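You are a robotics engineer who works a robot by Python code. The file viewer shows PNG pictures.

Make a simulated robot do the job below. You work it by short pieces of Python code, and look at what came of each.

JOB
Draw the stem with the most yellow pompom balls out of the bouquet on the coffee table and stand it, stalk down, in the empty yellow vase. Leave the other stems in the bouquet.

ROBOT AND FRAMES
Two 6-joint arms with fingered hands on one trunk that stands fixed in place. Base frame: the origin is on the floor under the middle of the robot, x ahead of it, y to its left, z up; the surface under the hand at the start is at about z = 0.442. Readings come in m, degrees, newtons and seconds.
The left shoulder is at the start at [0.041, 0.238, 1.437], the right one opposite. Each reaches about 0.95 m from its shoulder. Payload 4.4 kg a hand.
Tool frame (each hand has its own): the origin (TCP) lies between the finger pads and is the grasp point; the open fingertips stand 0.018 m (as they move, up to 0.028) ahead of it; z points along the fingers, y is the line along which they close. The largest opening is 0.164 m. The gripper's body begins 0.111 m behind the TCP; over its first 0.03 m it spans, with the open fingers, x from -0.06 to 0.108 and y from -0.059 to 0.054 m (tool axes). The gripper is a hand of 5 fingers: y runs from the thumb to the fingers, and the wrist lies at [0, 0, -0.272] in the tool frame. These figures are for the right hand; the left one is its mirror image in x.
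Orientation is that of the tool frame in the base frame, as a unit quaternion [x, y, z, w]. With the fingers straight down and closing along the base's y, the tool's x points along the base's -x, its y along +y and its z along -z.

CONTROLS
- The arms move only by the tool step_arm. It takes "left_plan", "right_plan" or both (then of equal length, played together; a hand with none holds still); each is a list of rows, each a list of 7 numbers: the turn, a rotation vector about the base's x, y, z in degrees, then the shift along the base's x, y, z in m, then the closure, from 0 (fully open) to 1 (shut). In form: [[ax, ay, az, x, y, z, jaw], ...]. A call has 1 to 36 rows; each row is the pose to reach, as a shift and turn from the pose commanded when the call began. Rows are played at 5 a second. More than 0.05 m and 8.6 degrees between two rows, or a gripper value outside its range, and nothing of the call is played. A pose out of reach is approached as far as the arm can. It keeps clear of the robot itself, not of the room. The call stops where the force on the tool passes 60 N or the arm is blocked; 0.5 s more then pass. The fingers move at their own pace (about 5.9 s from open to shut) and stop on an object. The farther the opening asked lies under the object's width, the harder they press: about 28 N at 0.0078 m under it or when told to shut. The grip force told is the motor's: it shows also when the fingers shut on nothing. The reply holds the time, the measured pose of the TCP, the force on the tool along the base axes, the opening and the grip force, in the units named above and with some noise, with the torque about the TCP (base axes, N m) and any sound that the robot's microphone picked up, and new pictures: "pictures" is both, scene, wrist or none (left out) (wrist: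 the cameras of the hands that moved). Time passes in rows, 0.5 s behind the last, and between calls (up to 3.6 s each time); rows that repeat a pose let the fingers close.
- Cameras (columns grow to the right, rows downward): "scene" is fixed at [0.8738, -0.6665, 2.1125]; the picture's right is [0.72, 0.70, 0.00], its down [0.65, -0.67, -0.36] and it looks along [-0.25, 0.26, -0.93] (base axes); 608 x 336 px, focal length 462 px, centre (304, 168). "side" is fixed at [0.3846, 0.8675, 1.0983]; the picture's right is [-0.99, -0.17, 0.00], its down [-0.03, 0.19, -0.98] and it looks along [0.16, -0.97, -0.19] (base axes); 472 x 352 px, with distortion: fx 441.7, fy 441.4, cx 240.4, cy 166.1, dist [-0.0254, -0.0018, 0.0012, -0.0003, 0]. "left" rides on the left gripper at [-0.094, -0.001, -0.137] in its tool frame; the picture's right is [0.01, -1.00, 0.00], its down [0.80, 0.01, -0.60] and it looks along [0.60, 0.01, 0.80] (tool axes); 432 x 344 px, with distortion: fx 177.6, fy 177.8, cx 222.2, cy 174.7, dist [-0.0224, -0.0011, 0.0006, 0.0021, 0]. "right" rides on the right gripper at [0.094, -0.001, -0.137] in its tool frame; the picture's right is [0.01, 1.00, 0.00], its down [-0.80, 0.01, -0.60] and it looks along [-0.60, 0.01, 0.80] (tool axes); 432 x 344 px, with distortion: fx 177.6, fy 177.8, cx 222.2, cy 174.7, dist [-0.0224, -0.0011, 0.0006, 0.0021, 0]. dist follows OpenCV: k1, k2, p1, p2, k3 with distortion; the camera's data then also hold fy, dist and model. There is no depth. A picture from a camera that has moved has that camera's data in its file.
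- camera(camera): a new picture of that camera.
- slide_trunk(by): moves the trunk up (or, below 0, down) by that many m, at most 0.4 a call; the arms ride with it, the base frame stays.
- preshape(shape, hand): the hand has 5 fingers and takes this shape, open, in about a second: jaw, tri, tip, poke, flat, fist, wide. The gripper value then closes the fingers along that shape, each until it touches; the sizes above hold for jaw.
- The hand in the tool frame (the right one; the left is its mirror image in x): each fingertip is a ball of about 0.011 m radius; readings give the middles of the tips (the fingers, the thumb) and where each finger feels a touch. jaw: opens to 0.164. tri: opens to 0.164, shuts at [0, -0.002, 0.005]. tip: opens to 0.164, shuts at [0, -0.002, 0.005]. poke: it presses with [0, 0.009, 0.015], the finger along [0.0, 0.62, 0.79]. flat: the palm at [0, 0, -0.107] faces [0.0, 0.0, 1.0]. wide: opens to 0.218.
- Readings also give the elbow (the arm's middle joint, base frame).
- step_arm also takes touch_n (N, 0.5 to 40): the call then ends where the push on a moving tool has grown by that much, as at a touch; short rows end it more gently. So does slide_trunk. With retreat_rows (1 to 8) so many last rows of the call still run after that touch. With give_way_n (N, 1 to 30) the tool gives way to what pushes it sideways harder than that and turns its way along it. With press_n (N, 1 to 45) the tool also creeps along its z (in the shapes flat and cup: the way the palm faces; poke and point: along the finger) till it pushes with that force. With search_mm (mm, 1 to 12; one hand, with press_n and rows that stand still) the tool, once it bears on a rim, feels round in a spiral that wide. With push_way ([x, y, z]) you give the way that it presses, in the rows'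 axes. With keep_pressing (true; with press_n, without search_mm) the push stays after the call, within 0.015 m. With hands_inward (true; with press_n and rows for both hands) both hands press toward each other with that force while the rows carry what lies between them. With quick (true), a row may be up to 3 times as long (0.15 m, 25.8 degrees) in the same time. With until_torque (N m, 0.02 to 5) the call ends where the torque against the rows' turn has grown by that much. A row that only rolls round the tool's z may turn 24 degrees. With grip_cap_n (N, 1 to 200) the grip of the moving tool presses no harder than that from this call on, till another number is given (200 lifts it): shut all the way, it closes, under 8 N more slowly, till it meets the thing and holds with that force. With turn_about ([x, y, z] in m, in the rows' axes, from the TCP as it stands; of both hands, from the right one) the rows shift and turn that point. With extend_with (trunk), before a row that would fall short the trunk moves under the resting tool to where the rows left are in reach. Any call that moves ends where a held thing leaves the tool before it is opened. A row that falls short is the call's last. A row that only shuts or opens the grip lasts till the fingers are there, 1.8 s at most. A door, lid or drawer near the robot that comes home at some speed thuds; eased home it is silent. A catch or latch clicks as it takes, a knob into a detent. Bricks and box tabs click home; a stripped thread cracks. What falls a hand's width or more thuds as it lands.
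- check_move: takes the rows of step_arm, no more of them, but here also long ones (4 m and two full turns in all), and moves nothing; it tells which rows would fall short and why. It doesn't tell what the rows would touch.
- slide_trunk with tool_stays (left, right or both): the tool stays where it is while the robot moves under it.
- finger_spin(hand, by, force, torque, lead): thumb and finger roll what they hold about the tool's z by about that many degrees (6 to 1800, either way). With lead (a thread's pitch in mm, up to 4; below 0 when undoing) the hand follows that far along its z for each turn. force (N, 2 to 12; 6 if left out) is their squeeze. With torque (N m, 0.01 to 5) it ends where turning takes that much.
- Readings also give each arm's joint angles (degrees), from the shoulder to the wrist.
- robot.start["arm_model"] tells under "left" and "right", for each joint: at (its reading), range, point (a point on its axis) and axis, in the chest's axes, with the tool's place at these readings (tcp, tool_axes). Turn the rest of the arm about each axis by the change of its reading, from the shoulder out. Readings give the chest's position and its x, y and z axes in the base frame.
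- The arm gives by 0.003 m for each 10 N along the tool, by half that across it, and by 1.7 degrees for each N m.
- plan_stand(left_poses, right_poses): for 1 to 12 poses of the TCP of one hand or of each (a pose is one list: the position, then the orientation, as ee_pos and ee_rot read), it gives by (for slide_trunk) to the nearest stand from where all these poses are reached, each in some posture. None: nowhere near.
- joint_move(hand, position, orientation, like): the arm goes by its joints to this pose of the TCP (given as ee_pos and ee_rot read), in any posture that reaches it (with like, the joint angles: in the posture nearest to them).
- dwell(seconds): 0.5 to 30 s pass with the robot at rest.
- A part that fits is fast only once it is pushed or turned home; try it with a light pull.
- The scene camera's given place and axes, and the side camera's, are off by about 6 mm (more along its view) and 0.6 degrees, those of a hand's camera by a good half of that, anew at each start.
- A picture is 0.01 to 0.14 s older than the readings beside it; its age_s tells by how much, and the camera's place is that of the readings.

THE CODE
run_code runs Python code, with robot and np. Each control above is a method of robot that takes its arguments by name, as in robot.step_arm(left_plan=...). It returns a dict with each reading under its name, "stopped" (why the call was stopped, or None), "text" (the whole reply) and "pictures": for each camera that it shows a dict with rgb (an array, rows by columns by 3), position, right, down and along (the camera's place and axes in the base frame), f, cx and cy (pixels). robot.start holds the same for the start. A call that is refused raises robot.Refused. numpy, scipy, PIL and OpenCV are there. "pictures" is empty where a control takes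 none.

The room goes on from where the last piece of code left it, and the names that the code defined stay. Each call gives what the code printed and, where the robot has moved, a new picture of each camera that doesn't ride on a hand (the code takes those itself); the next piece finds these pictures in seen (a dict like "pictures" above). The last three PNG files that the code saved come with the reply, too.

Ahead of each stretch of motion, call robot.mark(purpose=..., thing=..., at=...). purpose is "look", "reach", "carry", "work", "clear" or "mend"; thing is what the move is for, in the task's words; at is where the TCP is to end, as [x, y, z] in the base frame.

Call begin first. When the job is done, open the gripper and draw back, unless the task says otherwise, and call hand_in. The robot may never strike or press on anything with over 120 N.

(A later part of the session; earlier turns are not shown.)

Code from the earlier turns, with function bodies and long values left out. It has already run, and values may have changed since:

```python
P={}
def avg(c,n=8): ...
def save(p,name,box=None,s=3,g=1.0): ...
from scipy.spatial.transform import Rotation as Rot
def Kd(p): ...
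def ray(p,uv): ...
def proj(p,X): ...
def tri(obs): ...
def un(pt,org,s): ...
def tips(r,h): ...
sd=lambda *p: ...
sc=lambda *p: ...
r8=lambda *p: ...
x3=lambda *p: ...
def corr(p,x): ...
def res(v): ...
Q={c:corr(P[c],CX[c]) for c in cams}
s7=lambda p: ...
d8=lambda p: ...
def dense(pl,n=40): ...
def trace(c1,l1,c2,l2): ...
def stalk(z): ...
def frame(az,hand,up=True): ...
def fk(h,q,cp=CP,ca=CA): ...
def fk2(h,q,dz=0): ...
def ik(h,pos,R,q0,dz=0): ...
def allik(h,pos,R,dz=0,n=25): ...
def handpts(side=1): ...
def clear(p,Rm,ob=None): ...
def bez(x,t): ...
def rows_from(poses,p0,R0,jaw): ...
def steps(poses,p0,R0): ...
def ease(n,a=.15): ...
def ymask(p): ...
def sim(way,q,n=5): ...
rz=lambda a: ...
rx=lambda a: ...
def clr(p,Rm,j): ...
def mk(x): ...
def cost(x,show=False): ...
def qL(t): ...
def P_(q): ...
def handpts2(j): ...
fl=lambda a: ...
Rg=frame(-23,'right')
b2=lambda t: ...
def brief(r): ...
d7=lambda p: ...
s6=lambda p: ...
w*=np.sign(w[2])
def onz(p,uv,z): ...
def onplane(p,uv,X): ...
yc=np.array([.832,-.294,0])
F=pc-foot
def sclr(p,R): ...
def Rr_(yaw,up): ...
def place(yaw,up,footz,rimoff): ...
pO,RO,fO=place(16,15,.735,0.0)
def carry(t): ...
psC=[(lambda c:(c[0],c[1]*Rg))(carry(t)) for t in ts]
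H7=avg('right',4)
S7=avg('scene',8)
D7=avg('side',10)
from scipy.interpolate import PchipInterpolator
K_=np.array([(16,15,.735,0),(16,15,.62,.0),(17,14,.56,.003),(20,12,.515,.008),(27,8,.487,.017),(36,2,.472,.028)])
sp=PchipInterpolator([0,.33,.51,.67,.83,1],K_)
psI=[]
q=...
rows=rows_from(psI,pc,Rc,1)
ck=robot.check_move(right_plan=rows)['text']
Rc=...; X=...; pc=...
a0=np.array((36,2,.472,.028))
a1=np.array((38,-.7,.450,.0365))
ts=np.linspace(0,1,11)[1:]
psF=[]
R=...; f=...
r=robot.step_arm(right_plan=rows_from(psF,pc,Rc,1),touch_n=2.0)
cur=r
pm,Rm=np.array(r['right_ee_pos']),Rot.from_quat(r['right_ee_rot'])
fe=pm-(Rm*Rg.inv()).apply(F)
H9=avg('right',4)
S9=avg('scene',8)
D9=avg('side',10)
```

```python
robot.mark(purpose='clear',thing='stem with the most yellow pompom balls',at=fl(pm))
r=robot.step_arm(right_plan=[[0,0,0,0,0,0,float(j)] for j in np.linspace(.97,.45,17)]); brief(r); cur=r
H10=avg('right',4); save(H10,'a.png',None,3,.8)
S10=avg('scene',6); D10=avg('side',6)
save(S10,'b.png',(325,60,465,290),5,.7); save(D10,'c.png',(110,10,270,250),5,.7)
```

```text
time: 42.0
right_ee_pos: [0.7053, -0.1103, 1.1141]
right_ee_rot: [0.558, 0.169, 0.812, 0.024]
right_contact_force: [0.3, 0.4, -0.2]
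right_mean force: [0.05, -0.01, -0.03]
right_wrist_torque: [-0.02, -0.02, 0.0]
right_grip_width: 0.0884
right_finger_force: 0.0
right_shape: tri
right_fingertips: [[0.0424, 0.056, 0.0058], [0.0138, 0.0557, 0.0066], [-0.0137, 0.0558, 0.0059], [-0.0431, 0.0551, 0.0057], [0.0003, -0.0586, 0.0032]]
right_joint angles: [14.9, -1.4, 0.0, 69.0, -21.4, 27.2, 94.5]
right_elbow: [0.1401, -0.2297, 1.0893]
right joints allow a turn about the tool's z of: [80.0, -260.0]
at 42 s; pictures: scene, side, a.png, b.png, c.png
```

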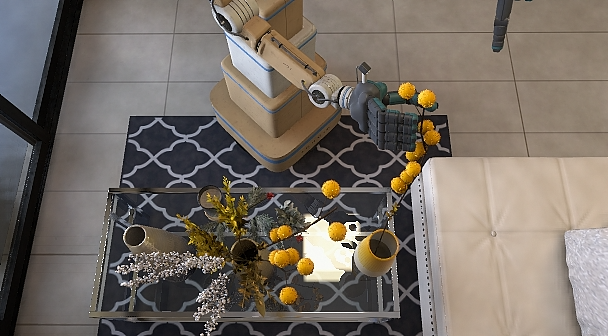

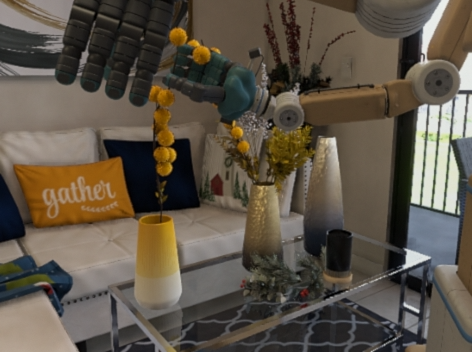

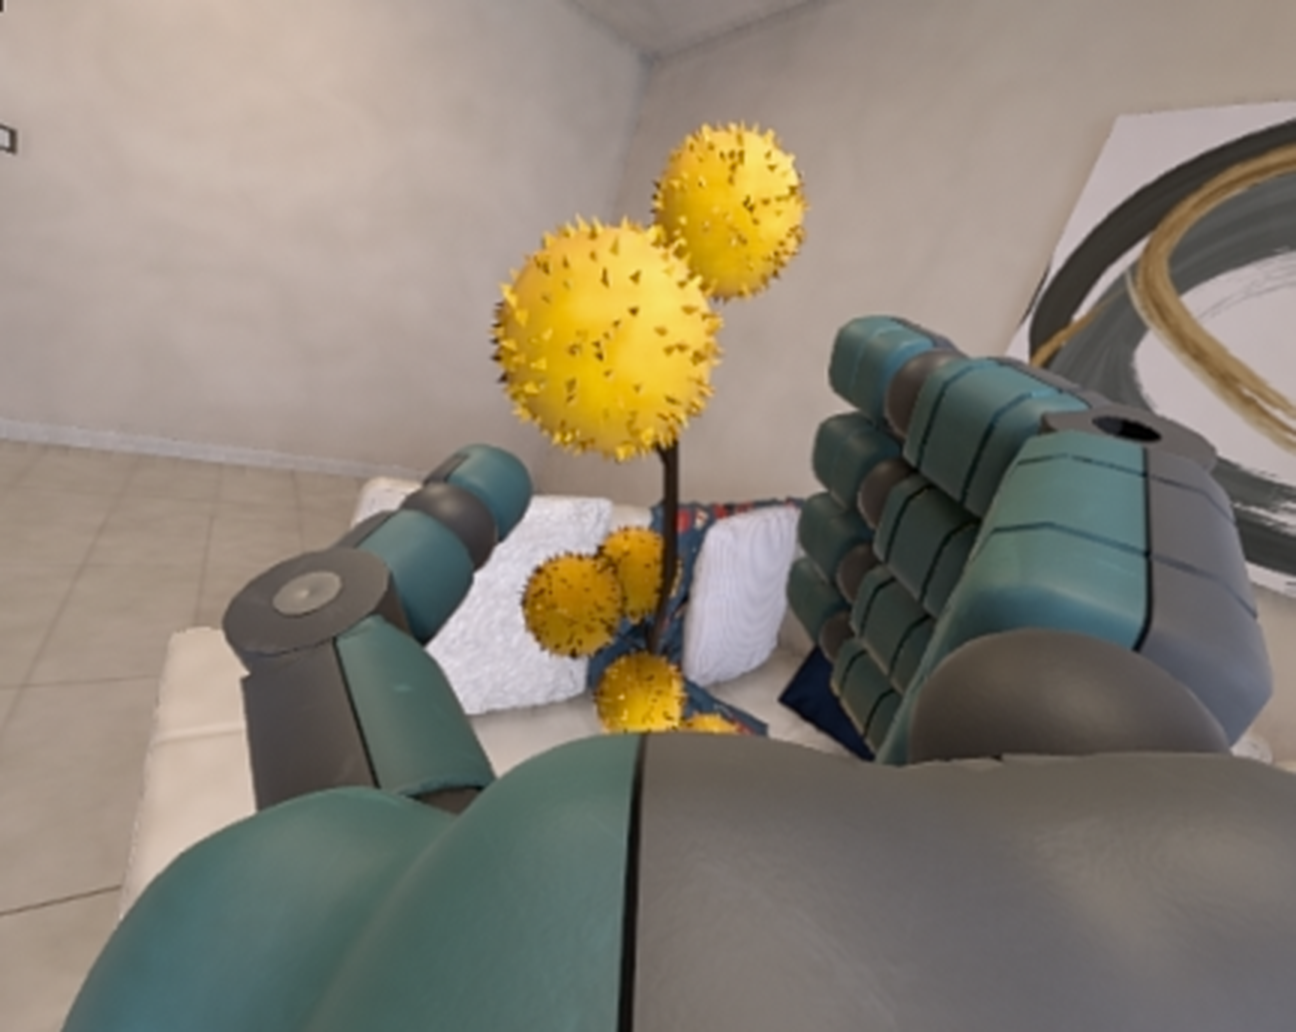

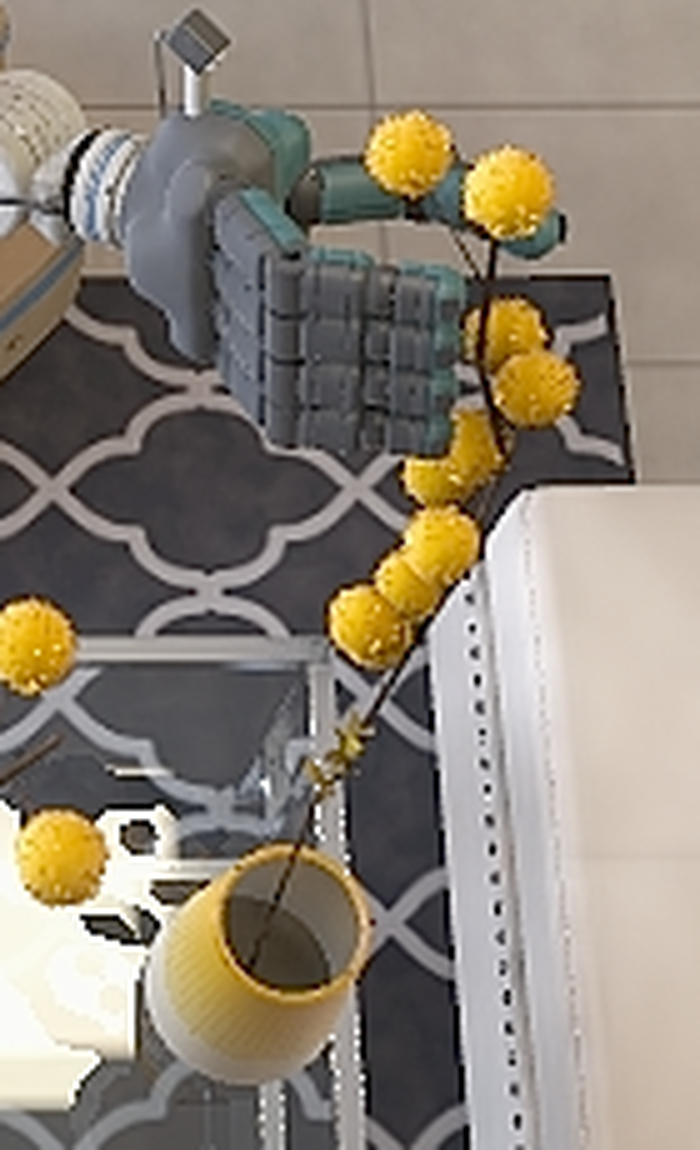

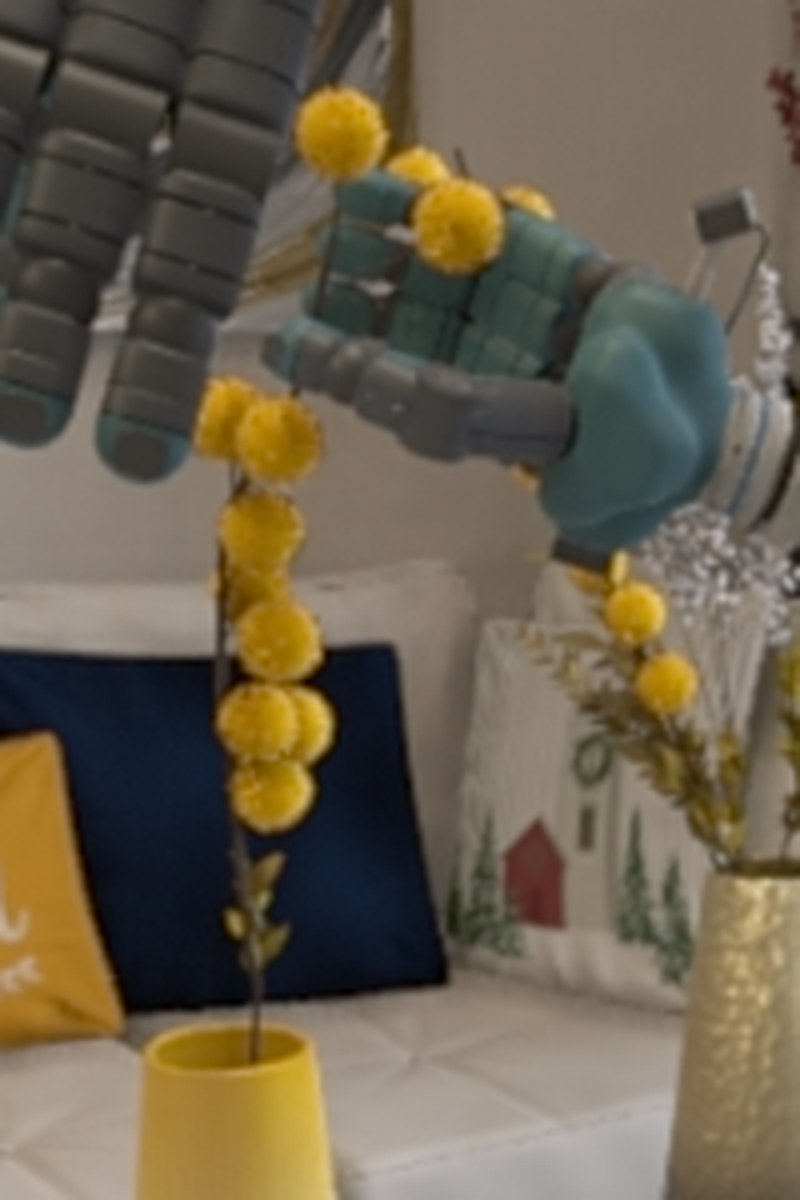

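```python
zt=Rot.from_quat(cur['right_ee_rot']).as_matrix()[:,2]
ts=np.clip(ease(14,.3),0,1)
rows=[[0,0,0]+fl(-.18*zt*t+np.array([0,-.025,.02])*t**3)+[float(j)] for t,j in zip(ts,np.linspace(.41,0,14))]
ck=robot.check_move(right_plan=rows)['text']; print(ck)
end=np.array(cur['right_ee_pos'])+rows[-1][3:6]; print(ik('right',end,Rot.from_quat(cur['right_ee_rot']),cur['right_joint angles']))
if ck.startswith('every'):
    robot.mark(purpose='clear',thing='stem with the most yellow pompom balls',at=fl(end))
    r=robot.step_arm(right_plan=rows); print(r['text']); cur=r
    H11=avg('right',4); save(H11,'a.png',None,2,.8)
    S11=avg('scene',6); D11=avg('side',6)
    save(np.vstack([P['scene']['rgb'][150:336,90:450],S11['rgb'][70:336,90:450]]),'b.png',None,3,.75)
    save(np.hstack([P['side']['rgb'][10:320,125:365],D11['rgb'][10:320,125:365]]),'c.png',None,3,.75)
```

```text
every row is in reach
right fingertips at the last pose, as now bent (base frame): [[0.536, -0.221, 1.135], [0.547, -0.228, 1.109], [0.558, -0.234, 1.084], [0.568, -0.241, 1.058], [0.533, -0.123, 1.061]]
(array([-10.5884,   0.721 ,   0.    ,  89.6413, -30.5263,  34.0977, 105.3595]), np.float64(1.208323409157829e-08))
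time: 45.2
left_ee_pos: [0.6711, 0.2859, 1.1042]
left_ee_rot: [-0.2, 0.967, -0.007, 0.16]
left_contact_force: [-0.7, -0.1, -0.2]
left_wrist_torque: [-0.01, 0.03, 0.01]
left_grip_width: 0.1641
left_finger_force: 0.1
left_shape: jaw
left_fingertips: [[-0.0429, 0.0934, 0.0065], [-0.0142, 0.0932, 0.0081], [0.0139, 0.0926, 0.0065], [0.0429, 0.0928, 0.0071], [-0.0003, -0.0967, 0.0033]]
left_joint angles: [45.6, 14.9, 0.0, 79.1, 10.6, -106.0, 121.8]
left_elbow: [0.3058, 0.2956, 1.2112]
right_ee_pos: [0.5391, -0.1801, 1.0765]
right_ee_rot: [0.559, 0.169, 0.811, 0.026]
right_contact_force: [-0.1, 0.2, -1.0]
right_wrist_torque: [0.03, -0.02, 0.01]
right_grip_width: 0.1635
right_finger_force: 0.0
right_shape: tri
right_fingertips: [[0.0435, 0.0917, 0.0067], [0.0142, 0.0933, 0.0074], [-0.014, 0.0926, 0.0075], [-0.0433, 0.0931, 0.007], [0.0003, -0.0968, 0.0035]]
right_joint angles: [-11.0, 1.1, 0.0, 90.3, -30.1, 33.6, 105.6]
right_elbow: [-0.0196, -0.2468, 1.0687]
right joints allow a turn about the tool's z of: [60.0, -280.0]
trunk travel left (down, up): [-0.675, 0.067]
chest position: [-0.0091, 0.0315, 1.4242]
chest axes: [[1.0, 0.0001, 0.006], [0.0, 0.9998, -0.0218], [-0.006, 0.0218, 0.9997]]
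at 45 s; pictures: scene, side, a.png, b.png, c.png
```

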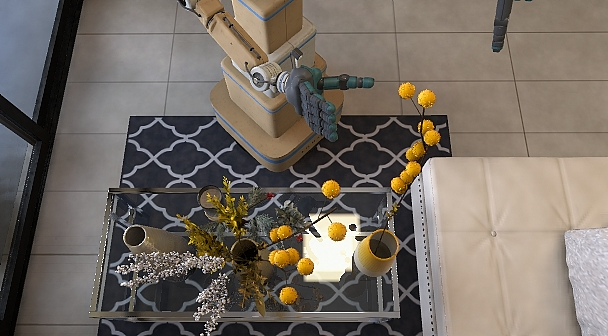

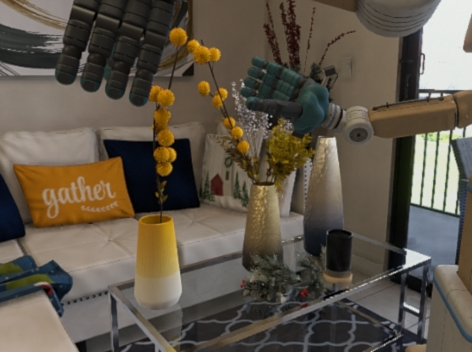

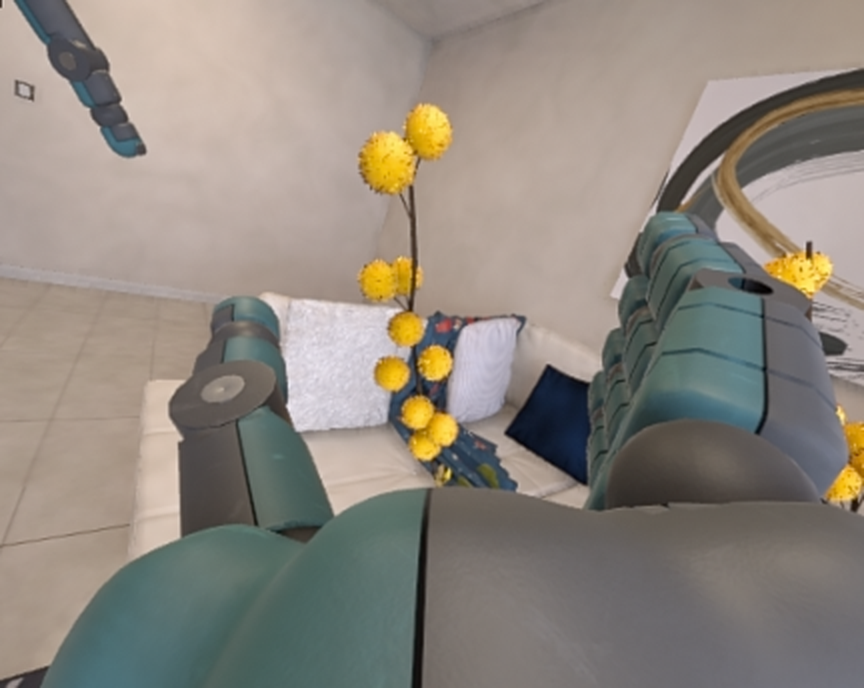

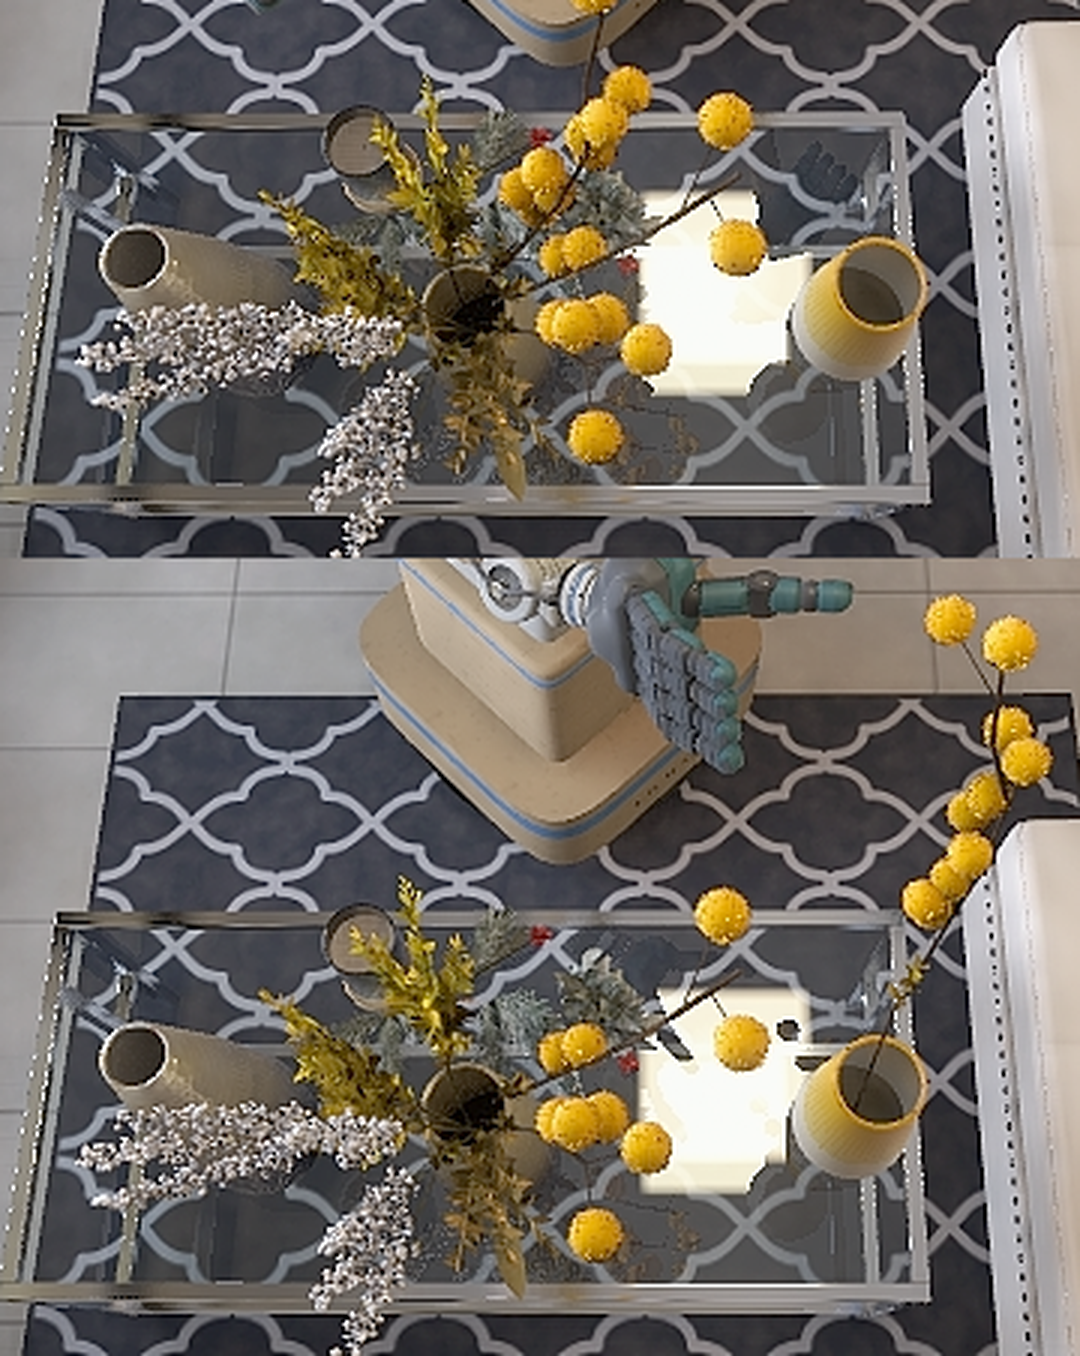

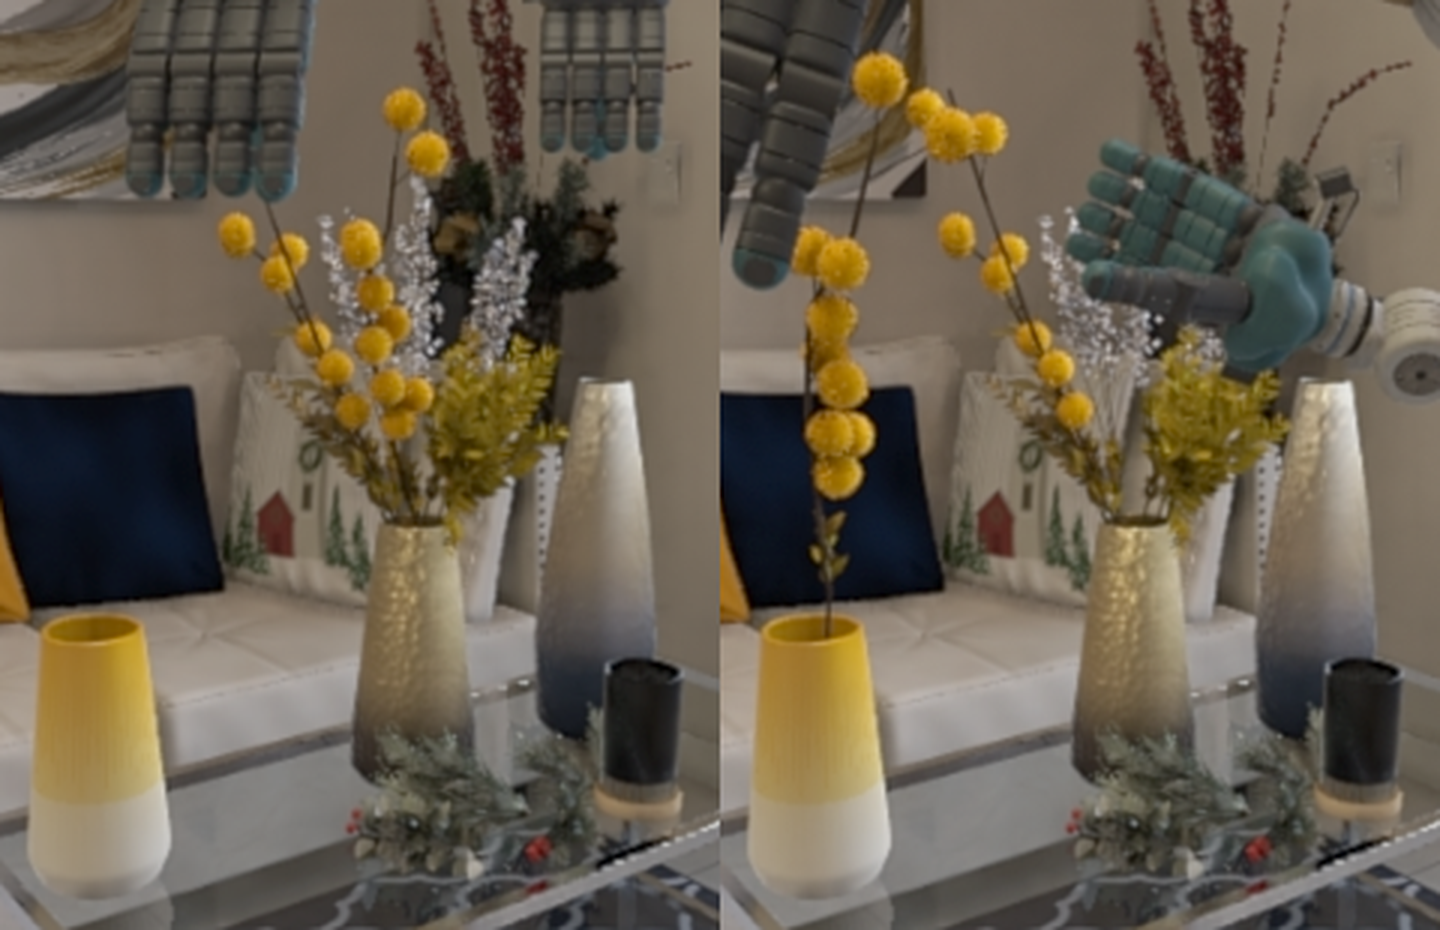

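Request:
hand_in()

```text
Handed in.
```

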